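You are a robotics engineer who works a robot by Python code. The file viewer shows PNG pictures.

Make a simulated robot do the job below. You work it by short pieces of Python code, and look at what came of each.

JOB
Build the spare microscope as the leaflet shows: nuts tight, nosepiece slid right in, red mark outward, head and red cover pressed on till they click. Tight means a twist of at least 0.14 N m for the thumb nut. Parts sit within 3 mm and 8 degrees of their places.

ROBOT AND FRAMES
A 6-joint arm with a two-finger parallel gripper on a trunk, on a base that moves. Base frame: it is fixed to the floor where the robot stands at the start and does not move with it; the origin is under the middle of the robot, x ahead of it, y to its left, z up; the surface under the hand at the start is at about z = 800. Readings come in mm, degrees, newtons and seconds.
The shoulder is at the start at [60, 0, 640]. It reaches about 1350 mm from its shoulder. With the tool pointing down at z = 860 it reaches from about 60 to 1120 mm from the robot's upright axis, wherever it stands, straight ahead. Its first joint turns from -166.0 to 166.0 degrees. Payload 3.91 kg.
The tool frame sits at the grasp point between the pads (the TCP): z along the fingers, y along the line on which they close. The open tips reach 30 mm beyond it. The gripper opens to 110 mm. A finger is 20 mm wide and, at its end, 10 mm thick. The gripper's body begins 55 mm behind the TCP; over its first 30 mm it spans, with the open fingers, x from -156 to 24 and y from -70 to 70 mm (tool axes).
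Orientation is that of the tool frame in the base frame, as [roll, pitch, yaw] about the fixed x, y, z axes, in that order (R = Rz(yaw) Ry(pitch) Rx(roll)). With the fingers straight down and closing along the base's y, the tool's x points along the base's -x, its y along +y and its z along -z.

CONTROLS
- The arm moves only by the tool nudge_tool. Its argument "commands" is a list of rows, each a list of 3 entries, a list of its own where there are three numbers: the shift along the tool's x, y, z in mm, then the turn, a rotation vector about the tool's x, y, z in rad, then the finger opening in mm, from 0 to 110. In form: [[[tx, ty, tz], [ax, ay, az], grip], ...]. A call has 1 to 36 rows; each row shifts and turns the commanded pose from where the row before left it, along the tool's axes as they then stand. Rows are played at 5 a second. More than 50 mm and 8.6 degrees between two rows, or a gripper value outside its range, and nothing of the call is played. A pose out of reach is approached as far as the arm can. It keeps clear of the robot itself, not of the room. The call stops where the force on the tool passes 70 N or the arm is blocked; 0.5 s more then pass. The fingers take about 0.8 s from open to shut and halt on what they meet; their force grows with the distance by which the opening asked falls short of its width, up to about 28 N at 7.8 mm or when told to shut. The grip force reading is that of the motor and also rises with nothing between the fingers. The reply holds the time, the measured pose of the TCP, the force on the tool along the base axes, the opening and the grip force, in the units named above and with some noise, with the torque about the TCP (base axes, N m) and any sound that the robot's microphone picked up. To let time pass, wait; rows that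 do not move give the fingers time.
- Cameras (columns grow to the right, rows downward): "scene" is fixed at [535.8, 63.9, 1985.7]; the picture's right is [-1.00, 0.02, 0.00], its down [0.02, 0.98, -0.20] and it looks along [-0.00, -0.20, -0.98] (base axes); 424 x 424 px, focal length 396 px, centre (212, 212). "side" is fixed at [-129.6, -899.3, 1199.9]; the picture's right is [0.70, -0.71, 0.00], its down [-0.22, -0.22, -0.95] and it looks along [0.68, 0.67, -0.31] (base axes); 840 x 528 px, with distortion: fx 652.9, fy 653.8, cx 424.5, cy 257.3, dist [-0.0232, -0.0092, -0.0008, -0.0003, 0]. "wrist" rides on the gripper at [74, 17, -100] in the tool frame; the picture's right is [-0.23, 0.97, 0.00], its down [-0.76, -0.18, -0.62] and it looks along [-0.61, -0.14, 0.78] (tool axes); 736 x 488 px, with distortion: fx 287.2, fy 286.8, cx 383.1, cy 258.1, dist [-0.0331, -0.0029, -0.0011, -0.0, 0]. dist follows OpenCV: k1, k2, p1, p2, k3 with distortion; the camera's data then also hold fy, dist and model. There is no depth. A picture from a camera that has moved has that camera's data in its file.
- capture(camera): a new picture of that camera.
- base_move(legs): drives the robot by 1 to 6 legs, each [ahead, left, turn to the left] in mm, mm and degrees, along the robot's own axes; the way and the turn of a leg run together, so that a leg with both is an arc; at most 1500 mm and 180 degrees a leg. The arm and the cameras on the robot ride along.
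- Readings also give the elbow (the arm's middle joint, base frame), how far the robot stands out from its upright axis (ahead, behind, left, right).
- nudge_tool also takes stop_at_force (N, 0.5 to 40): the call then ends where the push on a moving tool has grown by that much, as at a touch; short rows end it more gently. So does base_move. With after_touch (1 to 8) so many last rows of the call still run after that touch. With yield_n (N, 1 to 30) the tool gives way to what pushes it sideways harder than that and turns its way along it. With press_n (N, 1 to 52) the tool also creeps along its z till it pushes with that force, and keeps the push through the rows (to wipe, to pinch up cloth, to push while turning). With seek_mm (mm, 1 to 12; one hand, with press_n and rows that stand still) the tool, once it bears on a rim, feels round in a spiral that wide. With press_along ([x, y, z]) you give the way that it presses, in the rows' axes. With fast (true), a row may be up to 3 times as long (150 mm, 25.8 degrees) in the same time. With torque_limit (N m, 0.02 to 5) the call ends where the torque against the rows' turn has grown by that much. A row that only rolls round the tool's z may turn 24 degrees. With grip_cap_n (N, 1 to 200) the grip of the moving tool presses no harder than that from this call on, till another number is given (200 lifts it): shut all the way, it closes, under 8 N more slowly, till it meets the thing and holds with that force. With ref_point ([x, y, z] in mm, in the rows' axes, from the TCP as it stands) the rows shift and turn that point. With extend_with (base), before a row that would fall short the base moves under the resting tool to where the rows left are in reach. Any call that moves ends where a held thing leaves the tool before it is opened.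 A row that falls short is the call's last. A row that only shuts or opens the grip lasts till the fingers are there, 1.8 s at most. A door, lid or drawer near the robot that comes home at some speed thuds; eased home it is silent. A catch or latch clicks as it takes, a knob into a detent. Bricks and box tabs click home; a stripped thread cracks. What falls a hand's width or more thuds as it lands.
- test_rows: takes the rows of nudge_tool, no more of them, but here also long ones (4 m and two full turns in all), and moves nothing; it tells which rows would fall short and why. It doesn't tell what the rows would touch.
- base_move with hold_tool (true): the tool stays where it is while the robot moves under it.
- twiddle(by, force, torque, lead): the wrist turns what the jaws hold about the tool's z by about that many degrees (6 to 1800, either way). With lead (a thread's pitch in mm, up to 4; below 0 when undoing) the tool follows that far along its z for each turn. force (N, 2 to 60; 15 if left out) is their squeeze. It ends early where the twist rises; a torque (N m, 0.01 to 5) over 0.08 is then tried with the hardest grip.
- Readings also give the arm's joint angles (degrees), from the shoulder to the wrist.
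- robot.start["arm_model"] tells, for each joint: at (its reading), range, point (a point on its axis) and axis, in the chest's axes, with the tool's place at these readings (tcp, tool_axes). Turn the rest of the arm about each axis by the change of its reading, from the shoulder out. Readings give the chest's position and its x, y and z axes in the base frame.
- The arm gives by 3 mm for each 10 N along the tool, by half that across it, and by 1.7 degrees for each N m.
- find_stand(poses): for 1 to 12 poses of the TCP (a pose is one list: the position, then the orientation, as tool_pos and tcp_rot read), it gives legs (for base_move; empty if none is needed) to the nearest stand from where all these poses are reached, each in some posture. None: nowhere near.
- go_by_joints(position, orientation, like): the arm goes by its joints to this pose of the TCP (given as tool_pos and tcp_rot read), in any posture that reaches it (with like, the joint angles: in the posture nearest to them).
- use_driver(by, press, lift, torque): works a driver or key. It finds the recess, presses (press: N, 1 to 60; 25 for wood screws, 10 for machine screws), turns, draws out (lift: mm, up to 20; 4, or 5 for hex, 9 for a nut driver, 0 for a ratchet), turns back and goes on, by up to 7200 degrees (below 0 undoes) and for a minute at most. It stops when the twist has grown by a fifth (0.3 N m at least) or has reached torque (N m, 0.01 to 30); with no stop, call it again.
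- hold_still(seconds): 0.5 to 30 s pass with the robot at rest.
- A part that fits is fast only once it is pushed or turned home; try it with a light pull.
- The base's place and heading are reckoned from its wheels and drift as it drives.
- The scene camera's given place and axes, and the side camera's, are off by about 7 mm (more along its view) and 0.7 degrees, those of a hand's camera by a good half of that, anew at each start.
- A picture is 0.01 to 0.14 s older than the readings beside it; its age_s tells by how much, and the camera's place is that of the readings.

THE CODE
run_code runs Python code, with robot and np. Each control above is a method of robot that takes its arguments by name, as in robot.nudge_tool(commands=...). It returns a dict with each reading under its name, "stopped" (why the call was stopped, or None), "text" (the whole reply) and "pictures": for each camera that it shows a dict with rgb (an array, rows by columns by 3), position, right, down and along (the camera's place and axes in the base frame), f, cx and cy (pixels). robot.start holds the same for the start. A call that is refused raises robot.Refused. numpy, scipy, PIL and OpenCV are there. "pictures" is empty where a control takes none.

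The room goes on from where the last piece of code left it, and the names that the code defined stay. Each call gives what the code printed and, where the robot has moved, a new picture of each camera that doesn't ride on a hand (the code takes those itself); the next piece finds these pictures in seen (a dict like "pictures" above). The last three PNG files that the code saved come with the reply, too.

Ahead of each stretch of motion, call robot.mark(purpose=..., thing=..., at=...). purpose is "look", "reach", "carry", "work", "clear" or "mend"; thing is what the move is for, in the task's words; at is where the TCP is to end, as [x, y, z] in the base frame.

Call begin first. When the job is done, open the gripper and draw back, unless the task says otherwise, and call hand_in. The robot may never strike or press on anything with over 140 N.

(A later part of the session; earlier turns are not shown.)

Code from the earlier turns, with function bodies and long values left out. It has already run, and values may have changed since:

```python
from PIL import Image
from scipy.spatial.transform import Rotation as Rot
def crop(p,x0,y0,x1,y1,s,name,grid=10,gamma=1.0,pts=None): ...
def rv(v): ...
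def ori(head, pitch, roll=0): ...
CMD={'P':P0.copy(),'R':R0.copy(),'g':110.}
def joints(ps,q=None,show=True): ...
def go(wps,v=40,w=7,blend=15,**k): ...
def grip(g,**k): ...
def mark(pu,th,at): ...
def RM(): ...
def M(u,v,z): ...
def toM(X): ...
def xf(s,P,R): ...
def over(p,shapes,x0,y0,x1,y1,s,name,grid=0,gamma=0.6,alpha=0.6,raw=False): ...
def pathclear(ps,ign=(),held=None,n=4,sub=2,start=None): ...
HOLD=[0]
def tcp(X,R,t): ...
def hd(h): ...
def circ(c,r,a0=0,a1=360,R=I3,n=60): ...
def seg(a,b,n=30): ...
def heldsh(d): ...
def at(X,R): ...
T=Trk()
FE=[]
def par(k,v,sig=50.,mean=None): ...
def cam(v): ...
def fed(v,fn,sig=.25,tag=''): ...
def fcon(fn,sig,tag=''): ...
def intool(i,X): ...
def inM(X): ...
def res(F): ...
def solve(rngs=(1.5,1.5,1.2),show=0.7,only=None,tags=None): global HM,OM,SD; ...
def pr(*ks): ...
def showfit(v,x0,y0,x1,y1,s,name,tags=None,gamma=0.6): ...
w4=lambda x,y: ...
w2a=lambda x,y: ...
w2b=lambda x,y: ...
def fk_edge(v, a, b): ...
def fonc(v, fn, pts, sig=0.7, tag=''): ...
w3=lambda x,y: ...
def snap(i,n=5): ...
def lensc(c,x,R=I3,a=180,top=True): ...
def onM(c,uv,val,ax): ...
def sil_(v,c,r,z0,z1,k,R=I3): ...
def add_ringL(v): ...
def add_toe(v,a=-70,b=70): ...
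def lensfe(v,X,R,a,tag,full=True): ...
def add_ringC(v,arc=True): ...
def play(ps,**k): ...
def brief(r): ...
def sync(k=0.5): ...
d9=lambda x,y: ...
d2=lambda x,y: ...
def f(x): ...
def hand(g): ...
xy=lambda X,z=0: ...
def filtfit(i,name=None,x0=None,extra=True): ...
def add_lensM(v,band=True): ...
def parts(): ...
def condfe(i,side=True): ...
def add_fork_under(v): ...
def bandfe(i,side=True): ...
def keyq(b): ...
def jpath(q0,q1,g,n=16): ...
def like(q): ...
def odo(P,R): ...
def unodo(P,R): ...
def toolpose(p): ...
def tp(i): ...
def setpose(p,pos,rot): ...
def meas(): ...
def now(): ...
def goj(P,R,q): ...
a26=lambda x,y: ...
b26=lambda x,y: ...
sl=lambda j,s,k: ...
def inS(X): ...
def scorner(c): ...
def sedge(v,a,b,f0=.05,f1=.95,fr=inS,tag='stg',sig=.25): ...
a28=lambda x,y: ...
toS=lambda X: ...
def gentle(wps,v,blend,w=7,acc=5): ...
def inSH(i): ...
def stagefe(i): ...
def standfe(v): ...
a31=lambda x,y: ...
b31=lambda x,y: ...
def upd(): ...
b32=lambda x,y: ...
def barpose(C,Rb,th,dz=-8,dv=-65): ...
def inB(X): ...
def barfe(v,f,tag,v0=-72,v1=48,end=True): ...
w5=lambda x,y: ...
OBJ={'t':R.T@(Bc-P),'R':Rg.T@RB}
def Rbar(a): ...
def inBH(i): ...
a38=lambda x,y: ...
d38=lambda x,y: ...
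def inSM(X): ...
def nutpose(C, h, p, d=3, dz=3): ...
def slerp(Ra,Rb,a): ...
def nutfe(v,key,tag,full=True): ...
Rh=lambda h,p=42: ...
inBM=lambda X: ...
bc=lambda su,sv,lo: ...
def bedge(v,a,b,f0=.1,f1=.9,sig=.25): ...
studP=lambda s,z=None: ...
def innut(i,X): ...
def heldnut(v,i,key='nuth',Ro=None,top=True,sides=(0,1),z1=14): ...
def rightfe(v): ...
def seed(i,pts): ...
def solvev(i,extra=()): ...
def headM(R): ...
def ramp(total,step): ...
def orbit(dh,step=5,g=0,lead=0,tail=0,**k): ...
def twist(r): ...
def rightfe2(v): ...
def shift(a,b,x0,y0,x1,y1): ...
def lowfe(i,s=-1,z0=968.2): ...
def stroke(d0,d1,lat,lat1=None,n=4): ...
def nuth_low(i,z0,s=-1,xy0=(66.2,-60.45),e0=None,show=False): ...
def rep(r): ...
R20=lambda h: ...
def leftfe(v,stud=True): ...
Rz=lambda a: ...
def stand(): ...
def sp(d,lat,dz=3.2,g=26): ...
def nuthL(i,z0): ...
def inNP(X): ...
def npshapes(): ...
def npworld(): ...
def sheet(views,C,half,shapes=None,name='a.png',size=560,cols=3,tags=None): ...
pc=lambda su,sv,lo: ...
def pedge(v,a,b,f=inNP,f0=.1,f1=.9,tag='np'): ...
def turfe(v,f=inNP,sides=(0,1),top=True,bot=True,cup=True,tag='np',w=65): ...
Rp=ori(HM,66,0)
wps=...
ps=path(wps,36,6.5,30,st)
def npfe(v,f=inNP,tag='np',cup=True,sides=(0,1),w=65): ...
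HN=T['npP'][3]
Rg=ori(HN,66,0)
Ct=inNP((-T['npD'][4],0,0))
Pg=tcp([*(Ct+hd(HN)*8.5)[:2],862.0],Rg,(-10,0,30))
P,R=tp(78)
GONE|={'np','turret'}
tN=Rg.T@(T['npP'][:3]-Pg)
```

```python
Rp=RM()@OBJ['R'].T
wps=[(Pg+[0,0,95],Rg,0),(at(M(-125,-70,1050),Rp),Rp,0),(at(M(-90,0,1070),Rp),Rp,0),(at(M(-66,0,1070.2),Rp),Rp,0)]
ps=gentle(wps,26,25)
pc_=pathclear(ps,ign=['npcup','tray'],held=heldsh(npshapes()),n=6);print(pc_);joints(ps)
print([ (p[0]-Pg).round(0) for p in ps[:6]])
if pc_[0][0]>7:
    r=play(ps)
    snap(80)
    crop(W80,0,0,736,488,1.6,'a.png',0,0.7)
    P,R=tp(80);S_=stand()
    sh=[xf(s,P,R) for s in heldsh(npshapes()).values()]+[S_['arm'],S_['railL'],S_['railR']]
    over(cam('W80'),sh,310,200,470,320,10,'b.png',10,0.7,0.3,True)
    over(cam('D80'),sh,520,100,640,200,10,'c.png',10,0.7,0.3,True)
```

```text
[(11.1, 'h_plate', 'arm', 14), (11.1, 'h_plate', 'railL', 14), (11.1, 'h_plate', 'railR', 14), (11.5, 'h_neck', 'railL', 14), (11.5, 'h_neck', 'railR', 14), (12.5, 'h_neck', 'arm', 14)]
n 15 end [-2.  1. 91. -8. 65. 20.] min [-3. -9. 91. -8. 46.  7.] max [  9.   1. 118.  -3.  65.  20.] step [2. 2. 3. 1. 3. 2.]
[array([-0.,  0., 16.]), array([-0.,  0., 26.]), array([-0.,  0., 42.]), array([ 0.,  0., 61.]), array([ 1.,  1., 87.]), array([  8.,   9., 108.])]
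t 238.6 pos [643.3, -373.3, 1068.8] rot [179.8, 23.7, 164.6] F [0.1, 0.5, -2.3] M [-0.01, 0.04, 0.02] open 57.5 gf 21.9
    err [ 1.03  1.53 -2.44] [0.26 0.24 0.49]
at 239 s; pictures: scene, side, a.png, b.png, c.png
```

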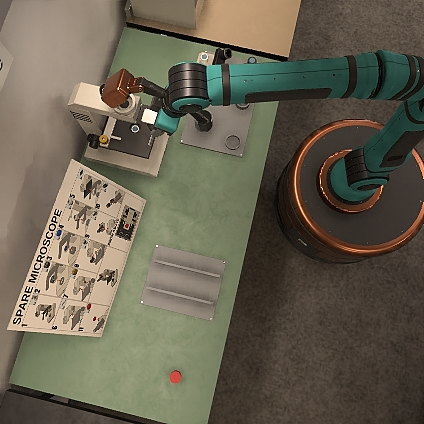

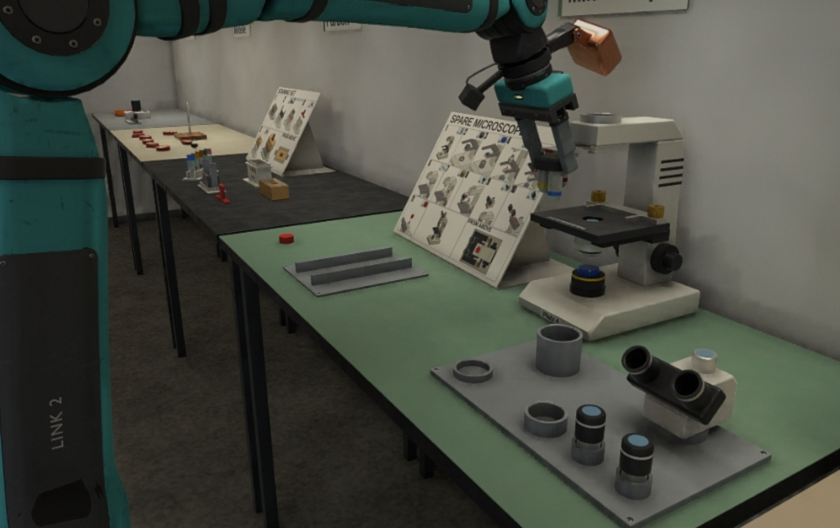

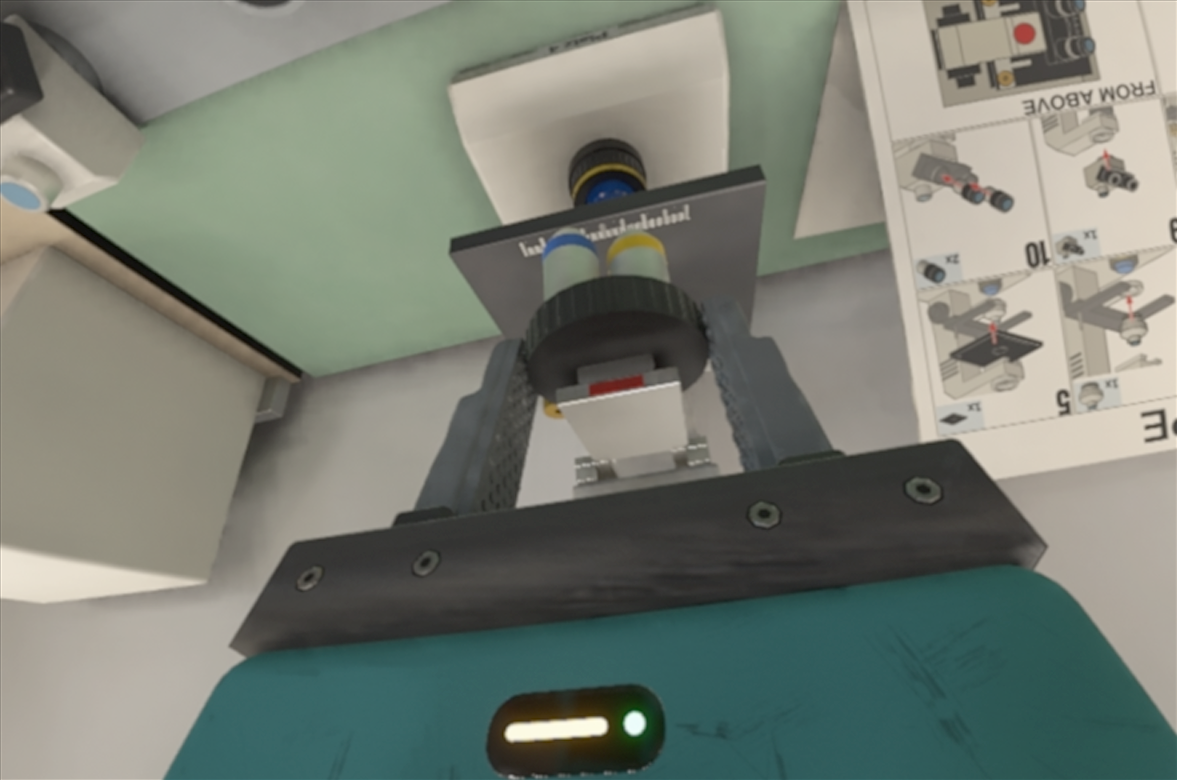

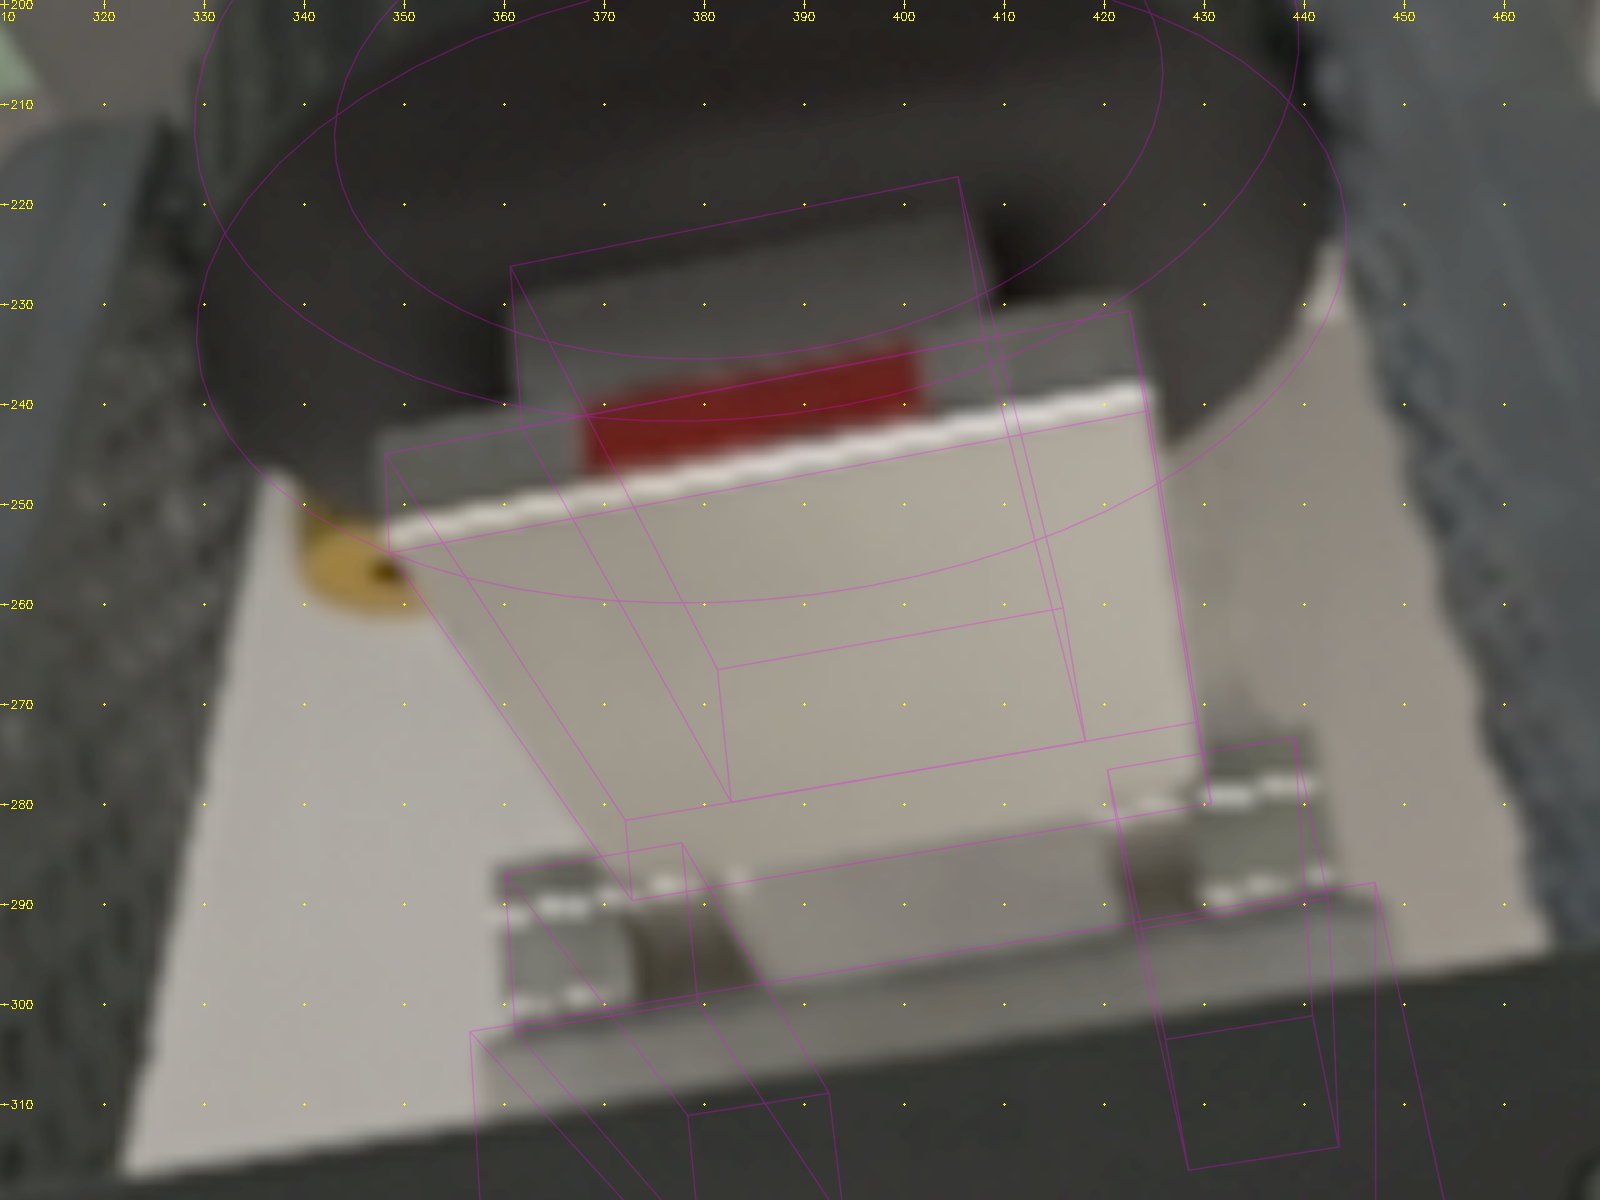

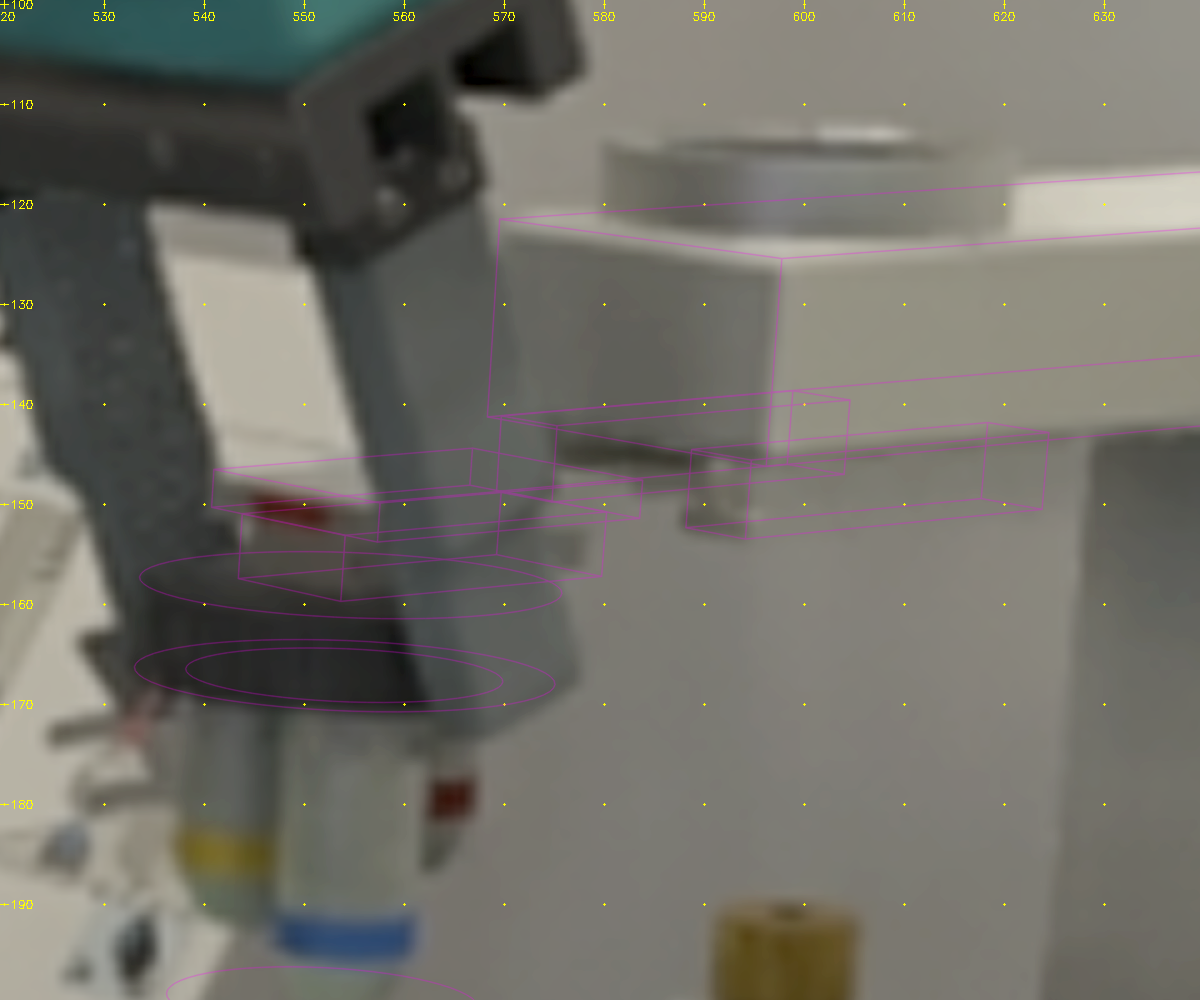

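```python
par('nph',[*OBJ['t'],0,0,0],[.8,.5,.8,.5,.6,.6]);RN0=OBJ['R'].copy()
RNh=lambda:RN0@rv(np.radians(T['nph'][3:]))
def inNH(i): return lambda X:intool(i,np.array(X,float)@RNh().T+T['nph'][:3])
tp(79);tp(80)
for j in (79,80):
    v=f'W{j}';f=inNH(j);turfe(v,f,sides=(),cup=False,tag='nph',w=55)
    for a,b,f0,f1 in (((1,1,0),(1,-1,0),.25,.7),((1,1,0),(-1,1,0),.15,.9),((1,-1,0),(-1,-1,0),.2,.75),((-1,1,1),(-1,-1,1),.03,.15),((-1,1,1),(-1,-1,1),.85,.97),((-1,1,1),(-1,1,0),.15,.8),((-1,-1,1),(-1,-1,0),.15,.8)): pedge(v,a,b,f,f0,f1,'nph')
v='W80'
sedge(v,(0,-1,1),(0,1,1),.03,.35,inSM,'stM');sedge(v,(0,-1,1),(0,1,1),.7,.97,inSM,'stM');sedge(v,(0,-1,0),(1,-1,0),.03,.4,inSM,'stM');sedge(v,(0,1,0),(1,1,0),.03,.45,inSM,'stM');add_toe(v)
def slotfe(v):
    S=lambda:T['slot']
    for s in(-1,1):
        fed(v,lambda s=s:inM(seg((S()[0],s*S()[1],S()[3]+1.5),(S()[0],s*S()[1],S()[4]-2))),tag='slot')
        fed(v,lambda s=s:inM(seg((S()[0],s*S()[6],S()[3]+1.5),(S()[0],s*S()[6],S()[4]-2))),tag='slot')
        fed(v,lambda s=s:inM(seg((S()[0],s*21,S()[5]),(S()[0],s*25,S()[5]))),tag='slot')
slotfe(v)
keep=list(FE);FE[:]=[F for F in FE if F['v'] in('W79','W80')]
solve((4,3,2,1.5,1.2),only=['e80','nph']);FE[:]=keep;pr('e80','nph')
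def nprep(i):
    f=inNH(i);print('lead',toM(f((24,0,0))),'rear',toM(f((-24,0,0))),'rot',np.degrees(Rot.from_matrix(RM().T@tp(i)[1]@RNh()).as_rotvec()))
nprep(80)
f=inNH(80);turfe('D80',f,sides=(),top=False,cup=False,tag='nph',w=10);fed('D80',lambda:f(circ((-T['npD'][4],0,-T['npD'][7]),T['npD'][5],165,235)),tag='nph')
fed('D80',lambda:inM(seg((-25,-T['col'][3],T['slot'][4]),(60,-T['col'][3],T['slot'][4]))),.15,tag='slot');fed('D80',lambda:inM(seg((-28,-T['slot'][6],T['slot'][5]),(20,-T['slot'][6],T['slot'][5]))),.15,tag='slot')
solve((2,1.5,1.2),only=['e80','nph','slot']);pr('e80','nph','slot');nprep(80)
showfit('W80',270,0,490,320,5,'a.png');showfit('D80',520,120,640,200,12,'b.png')
```

```text
[]
e80 [ 0.4  -0.48 -0.15  0.14  0.18  0.04] +- [0.17 0.1  0.09 0.07 0.07 0.09]
nph [-21.8   -0.14  11.63  -0.14  -0.4   -0.57] +- [0.08 0.04 0.12 0.15 0.1  0.12]
lead [ -41.86    1.42 1067.3 ] rear [ -89.86    1.47 1067.41] rot [ 0.19  0.13 -0.06]
[('D0', 'ringC', 1.4), ('D0', 'tip', 1.2), ('W0', 'tip', 1.3), ('W2', 'tip', 1.6), ('S0', 'fork', 0.8), ('D9', 'lh', 0.9), ('W12', 'cnd', 0.9), ('W25', 'fork', 0.8), ('W25', 'fork', 0.8), ('W5', 'nutA', 1.5), ('W27', 'p26', 2.6), ('W28', 'stg', 1.3), ('W31', 'slot', 2.0), ('W31', 'slot', 2.5), ('W32', 'slot', 3.4), ('W32', 'slot', 3.6), ('D34', 'sh', 0.9), ('W45', 'nuth', 10.3), ('W48', 'stud', 1.1), ('W65', 'nuth', 27.7), ('W69', 'nz', 0.7), ('W11', 'np', 2.8), ('D62', 'np', 0.9)]
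e80 [ 0.12 -0.35  0.1   0.12  0.12  0.03] +- [0.18 0.1  0.11 0.06 0.08 0.09]
nph [-21.8   -0.14  11.62  -0.15  -0.4   -0.56] +- [0.08 0.04 0.11 0.15 0.1  0.12]
slot [ -31.68   18.13   12.31 1063.8  1071.9  1059.48   26.87] +- [0.1  0.06 0.1  0.1  0.06 0.07 0.07]
lead [ -42.17    1.47 1067.58] rear [ -90.17    1.52 1067.66] rot [ 0.18  0.09 -0.06]
at 239 s; pictures: a.png, b.png
```

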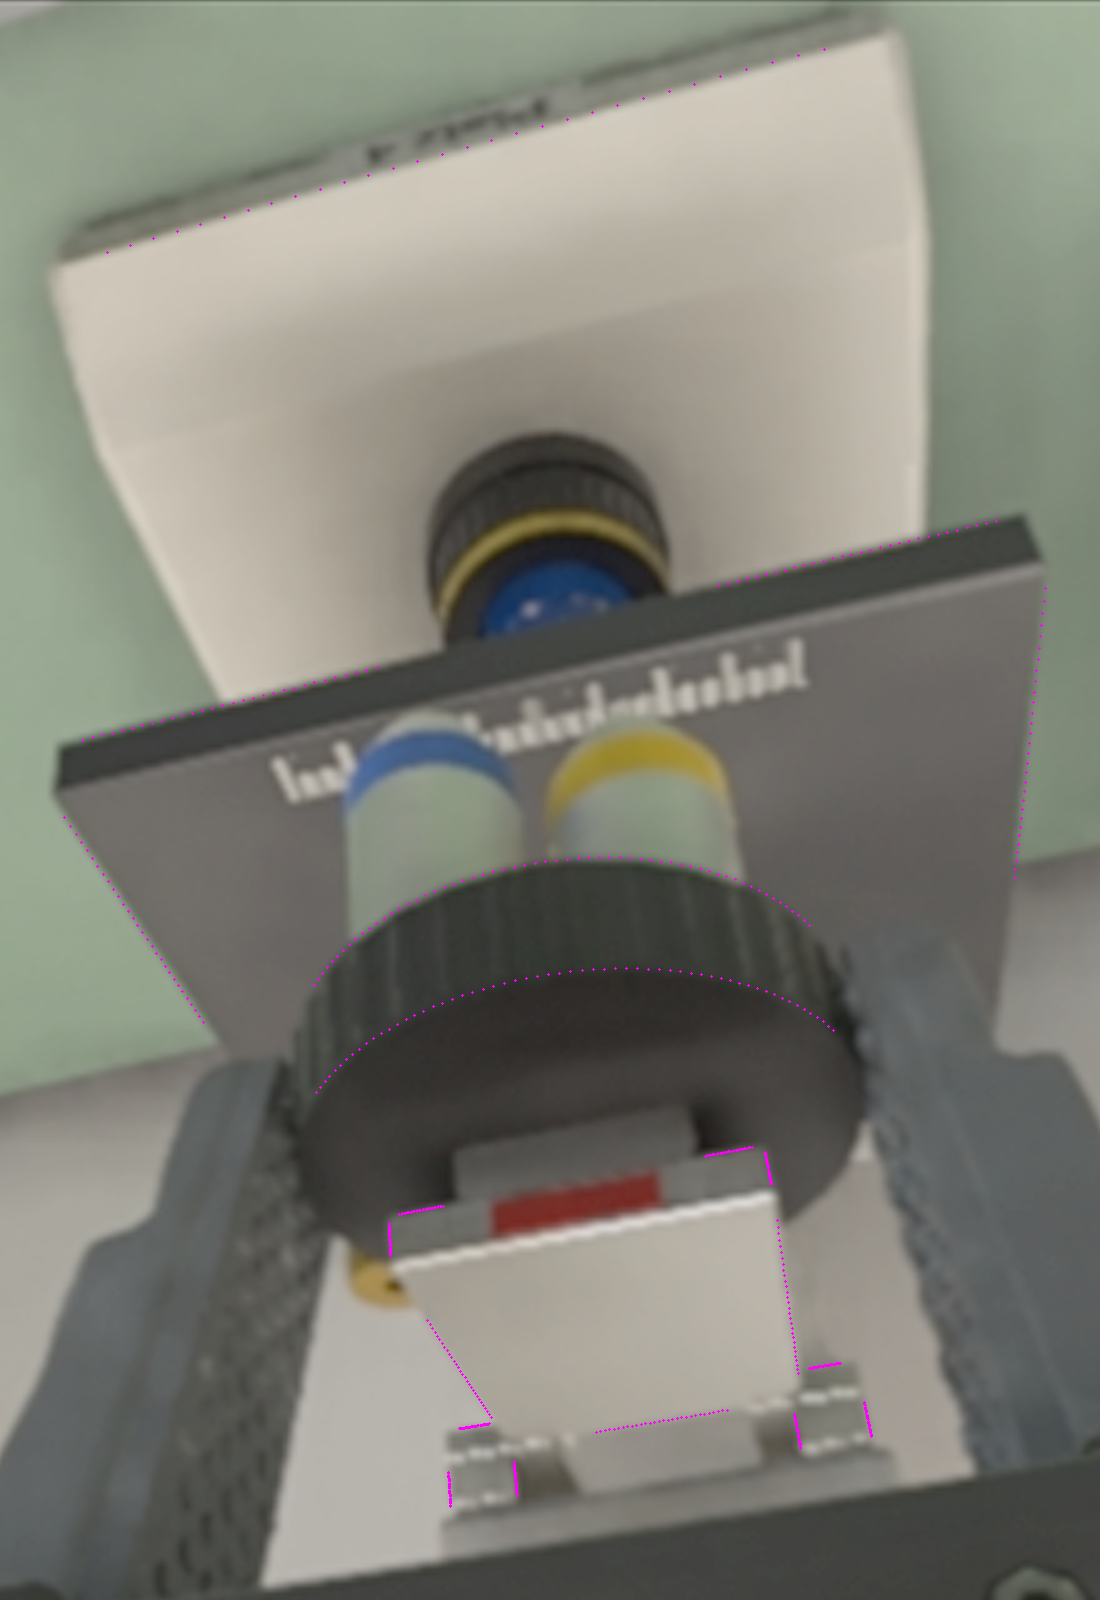

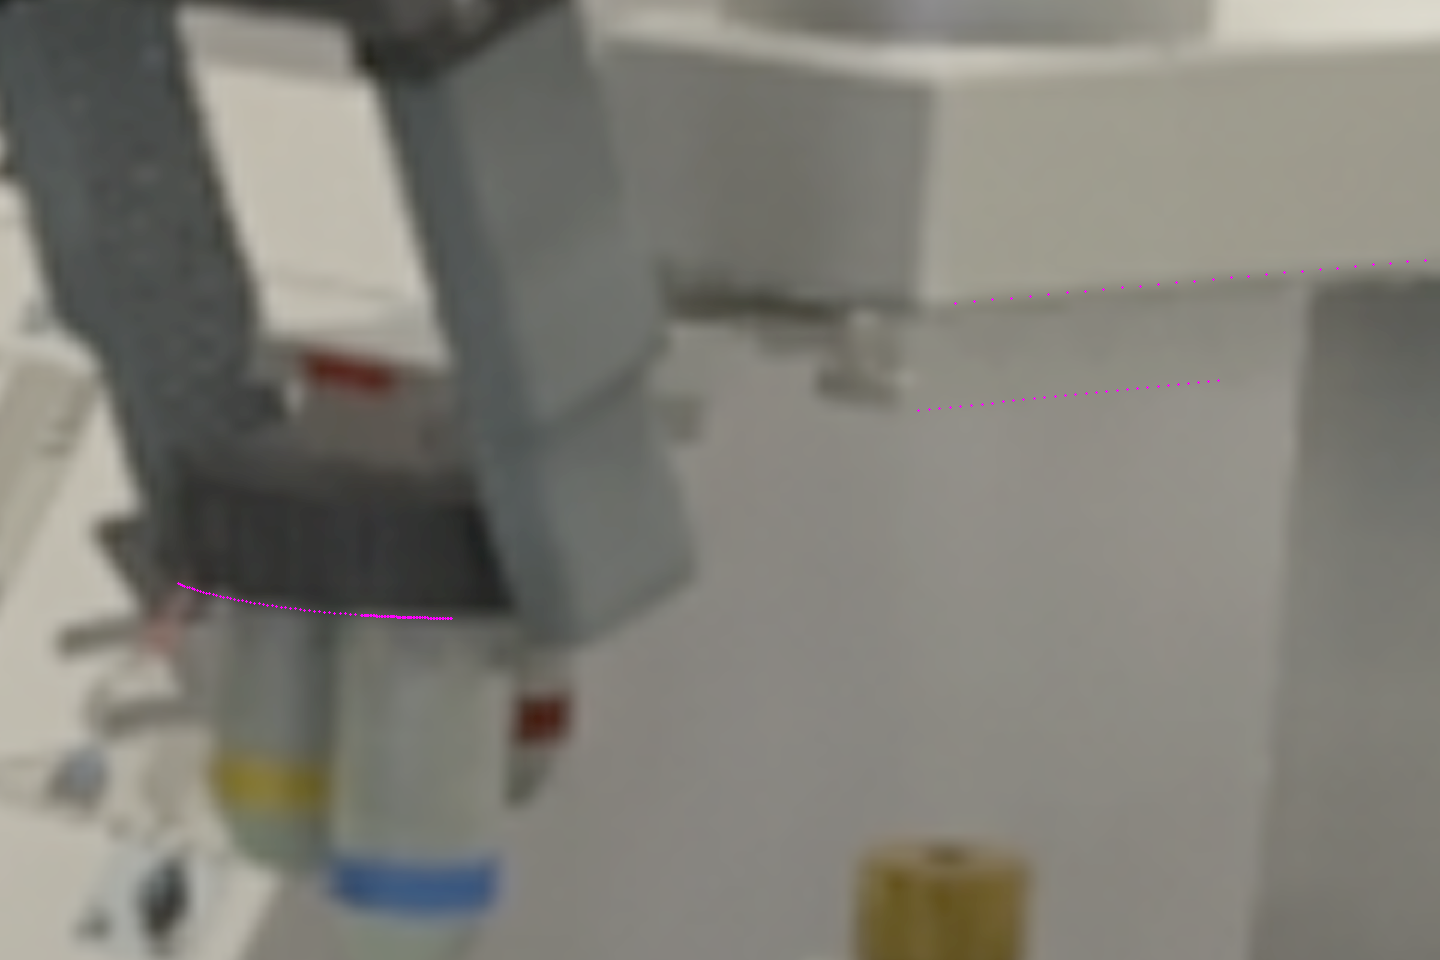

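```python
CMD['P'],CMD['R']=tp(80);OBJ['t']=T['nph'][:3].copy();OBJ['R']=RNh();Rc=CMD['R'].copy()
r=play([(at(M(-63,0.3,1069.8),Rc),Rc,0),(at(M(-59,0,1070.4),Rc),Rc,0)],stop_at_force=4)
def npview(j,slot=True,lead=True):
    tp(j);T[f'e{j}'][:]=T[f'e{j-1}'];v=f'W{j}'
    sedge(v,(0,-1,1),(0,1,1),.03,.3,inSM,'stM');sedge(v,(0,-1,1),(0,1,1),.75,.97,inSM,'stM');sedge(v,(0,-1,0),(1,-1,0),.03,.4,inSM,'stM');sedge(v,(0,1,0),(1,1,0),.03,.45,inSM,'stM');add_toe(v)
    if slot: slotfe(v)
    f=inNH(j);fed(f'D{j}',lambda:f(circ((-T['npD'][4],0,-T['npD'][7]),T['npD'][5],165,235)),.18,tag='nph')
    keep=list(FE);FE[:]=[F for F in FE if F['v'] in(v,f'D{j}')]
    try: solve((3,2,1.5,1.2),only=[f'e{j}'])
    finally: FE[:]=keep
    pr(f'e{j}');nprep(j)
snap(81);npview(81)
showfit('W81',310,200,470,320,10,'a.png',gamma=0.8)
```

```text
t 239.4 pos [650.5, -378.0, 1072.4] rot [179.8, 23.6, 164.5] F [0.3, 0.0, -2.1] M [0.04, 0.02, 0.0] open 57.5 gf 22.2
    err [ 0.4  -0.86  0.44] [-0.17 -0.05 -0.11]
[('W81', 'slot', 0.9)]
e81 [-0.35  0.62  0.38  0.09  0.05 -0.04] +- [0.17 0.09 0.09 0.06 0.07 0.09]
lead [ -34.89    0.1  1071.59] rear [ -82.89    0.17 1071.67] rot [ 0.13  0.09 -0.08]
at 239 s; pictures: scene, side, a.png
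```

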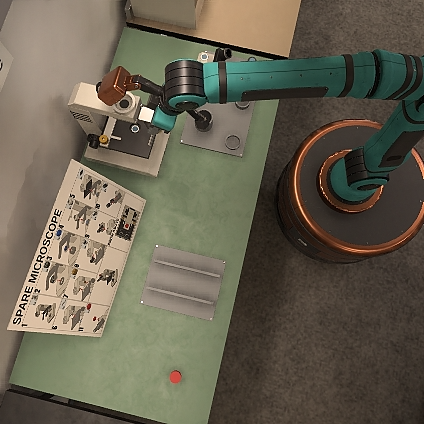

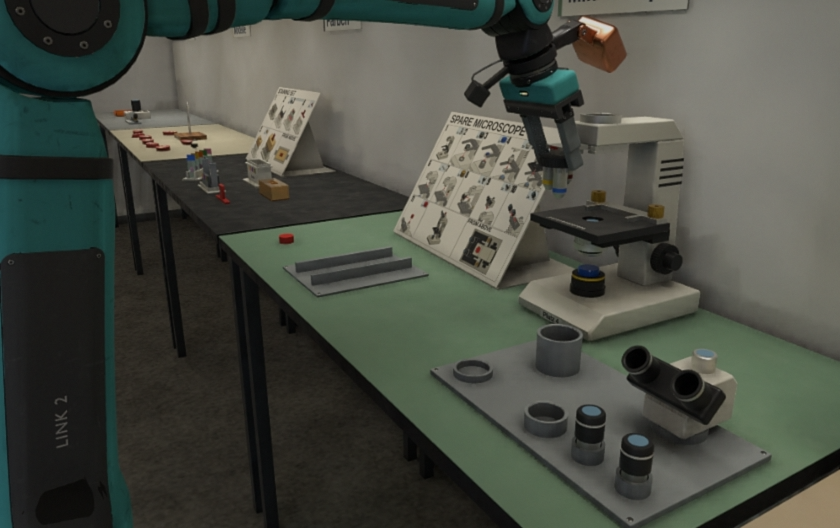

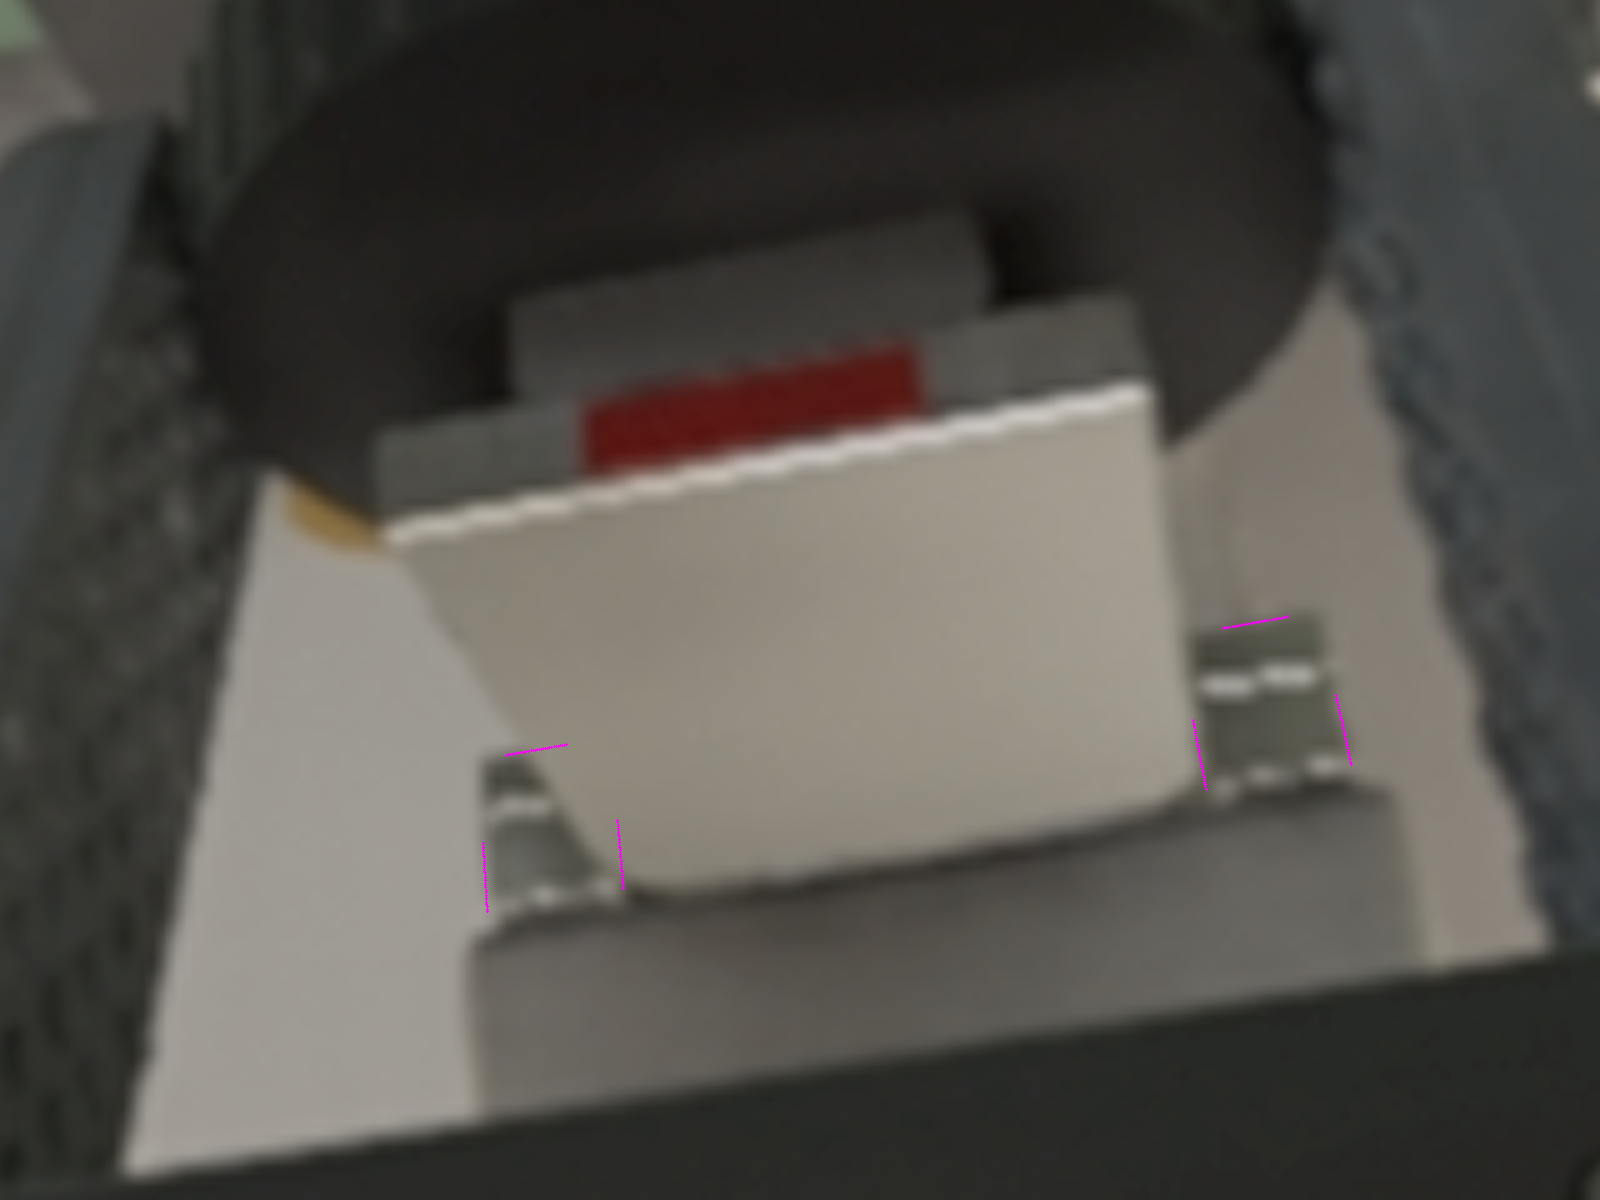

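```python
CMD['P'],CMD['R']=tp(81);Rc=CMD['R'].copy()
us=[-58.5,-57,-55,-52.5,-49.5,-46,-42,-38,-34,-30,-26,-23]
ps=[(at(M(u,0,1070.5),Rc),Rc,0) for u in us]
print(pathclear(ps,n=3))
mark('work','nosepiece',ps[-1][0])
r=play(ps,stop_at_force=6)
snap(82);npview(82,False)
showfit('W82',270,100,490,320,6,'a.png',gamma=0.8);crop(D82,520,100,660,220,10,'b.png',0,0.7)
```

```text
[(2.9, 'tip-', 'railR', 11), (3.2, 'tip+', 'railL', 11), (4.4, 'tip-', 'arm', 11)]
t 241.0 pos [654.8, -378.2, 1073.2] rot [179.8, 23.6, 164.6] F [-0.2, -0.4, -2.1] M [-0.02, 0.02, 0.01] open 57.5 gf 21.7
    ["stopped in row 6: the force on the tool changed by as much as was asked; the commanded pose now lies on the row's line, as far along as the tool got"]
    err [-29.9    8.87   1.14] [-0.13 -0.06  0.01]
[]
e82 [-0.88 -0.09 -0.17  0.07  0.07 -0.05] +- [0.2  0.2  0.14 0.1  0.08 0.09]
lead [ -30.97   -0.23 1071.56] rear [ -78.97   -0.14 1071.66] rot [ 0.09  0.12 -0.1 ]
at 241 s; pictures: scene, side, a.png, b.png
```

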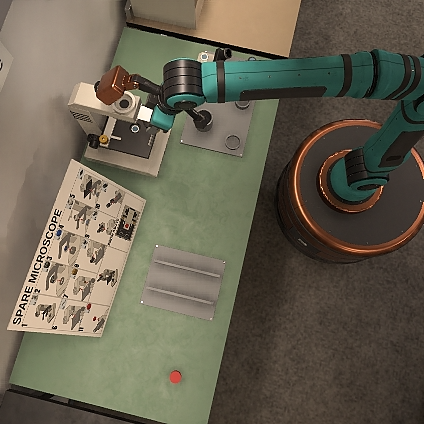

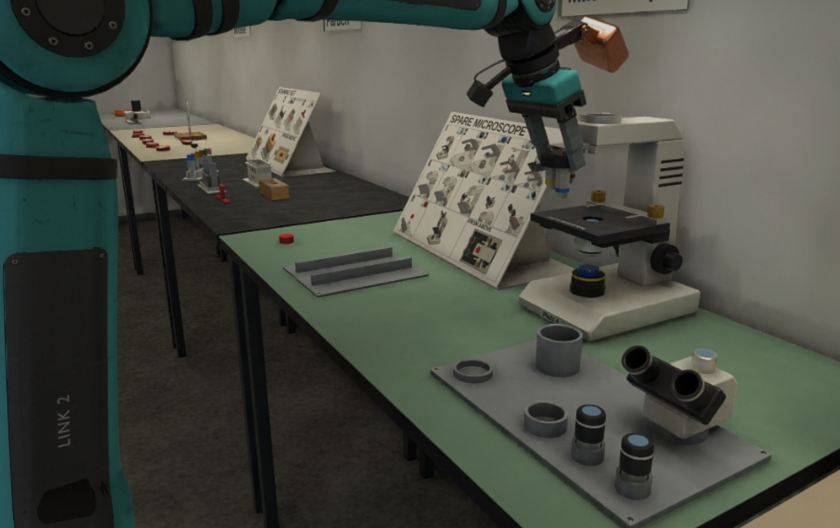

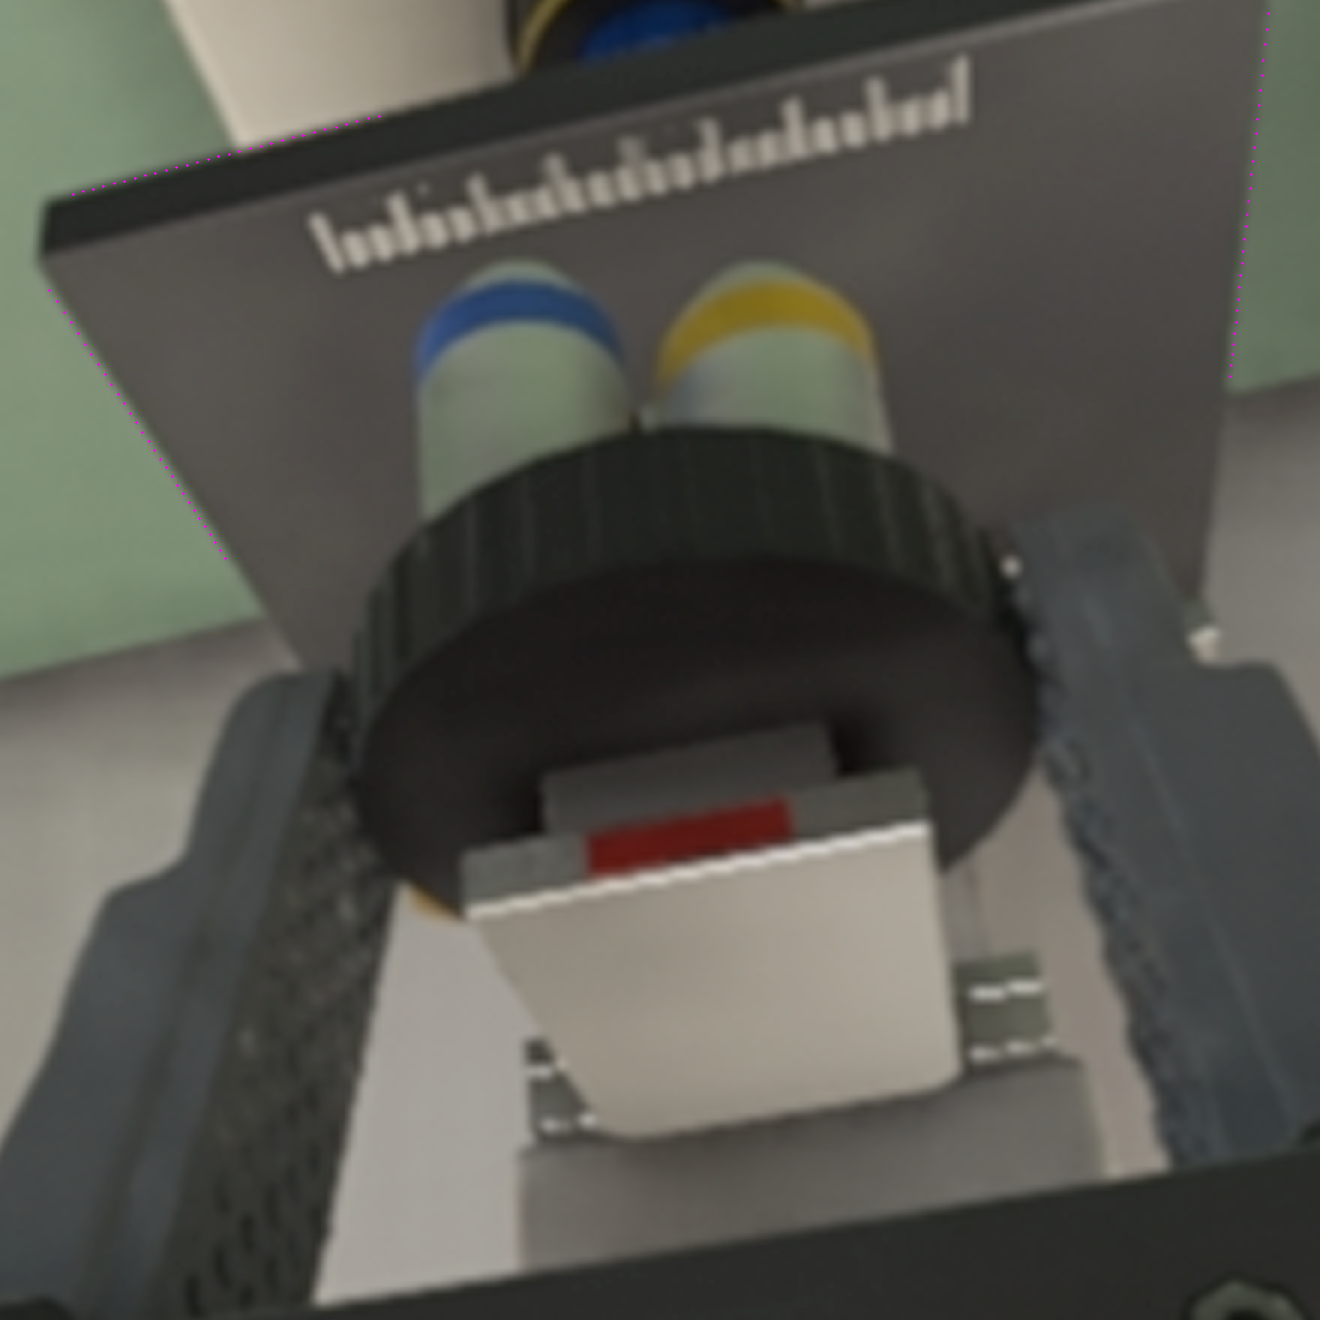

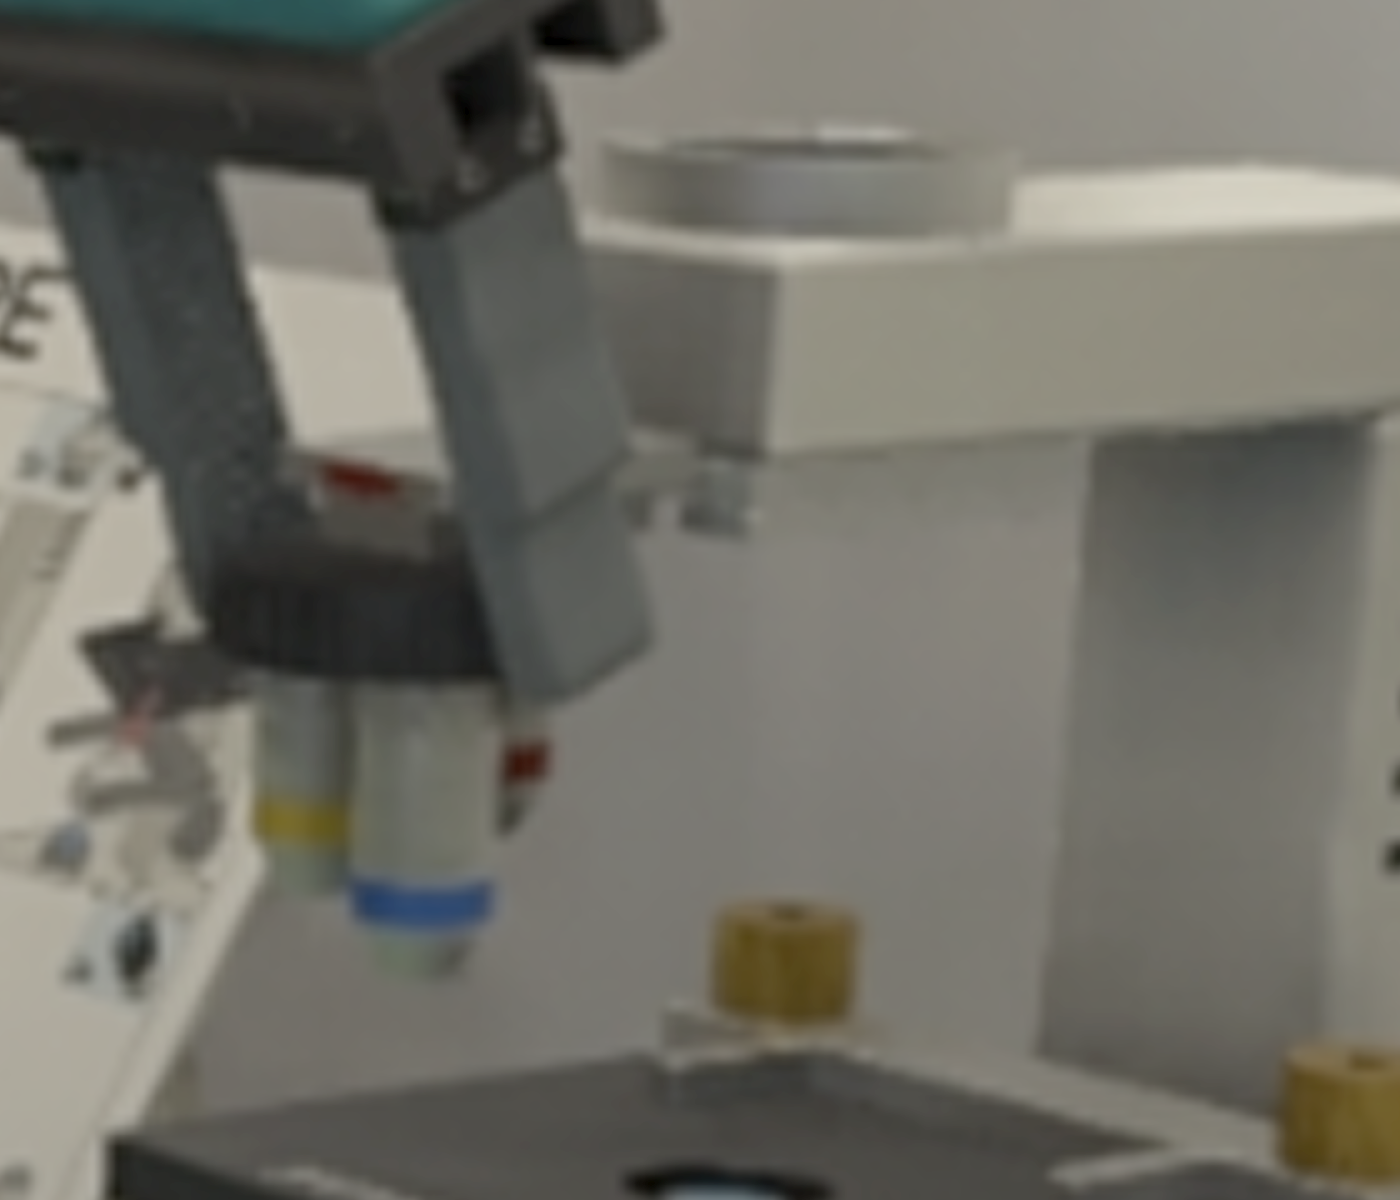

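```python
def refit_np(j,lead=True,init=None):
    key=f'nph{j}';par(key,T['nph'] if init is None else init,[1.5,.3,1.5,.4,5,.6]);v=f'W{j}'
    Rf=lambda:RN0@rv(np.radians(T[key][3:]));f=lambda X:intool(j,np.array(X,float)@Rf().T+T[key][:3])
    FE[:]=[F for F in FE if not(F['v'] in(v,f'D{j}') and F['tag']=='nph')]
    turfe(v,f,sides=(),cup=False,tag='nph',w=55)
    for a,b,f0,f1 in (((1,1,0),(1,-1,0),.25,.7),((1,1,0),(-1,1,0),.3 if lead else .8,.9),((1,-1,0),(-1,-1,0),.3 if lead else .75,.9),((-1,1,1),(-1,-1,1),.03,.15),((-1,1,1),(-1,-1,1),.85,.97),((-1,1,1),(-1,1,0),.15,.8),((-1,-1,1),(-1,-1,0),.15,.8))[0 if lead else 1:]: pedge(v,a,b,f,f0,f1,'nph')
    fed(f'D{j}',lambda:f(circ((-T['npD'][4],0,-T['npD'][7]),T['npD'][5],165,235)),.18,tag='nph')
    keep=list(FE);FE[:]=[F for F in FE if F['v'] in(v,f'D{j}')]
    try: solve((4,3,2,1.5,1.2),only=[f'e{j}',key])
    finally: FE[:]=keep
    pr(f'e{j}',key);print('lead',toM(f((24,0,0))),'rear',toM(f((-24,0,0))),'rot',np.degrees(Rot.from_matrix(RM().T@tp(j)[1]@Rf()).as_rotvec()))
    return T[key][:3].copy(),Rf()
S=lambda:T['slot']
for s in(-1,1):
    fed('W82',lambda s=s:inM(seg((S()[0],s*S()[6],S()[3]+1.5),(S()[0],s*S()[6],S()[4]-2))),tag='slot');fed('W82',lambda s=s:inM(seg((S()[0],s*24,S()[5]),(S()[0],s*26,S()[5]))),tag='slot')
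piv=np.array([-12.9,0,-20]);R1=RNh()@rv([0,np.radians(-3.5),0]);t1=T['nph'][:3]+RNh()@piv-R1@piv
tN2,RN2=refit_np(82,init=[*t1,*np.degrees(Rot.from_matrix(RN0.T@R1).as_rotvec())])
showfit('W82',300,150,470,320,8,'a.png',gamma=0.8)
```

```text
[]
e82 [-1.24 -0.2  -0.06  0.11 -0.03 -0.04] +- [0.17 0.1  0.09 0.07 0.07 0.09]
nph82 [-21.24  -0.23  10.93  -0.26  -2.03  -0.92] +- [0.1  0.06 0.14 0.2  0.13 0.2 ]
lead [ -32.08   -0.68 1072.81] rear [ -80.06   -0.29 1071.5 ] rot [ 0.03 -1.56 -0.47]
at 241 s; pictures: a.png
```

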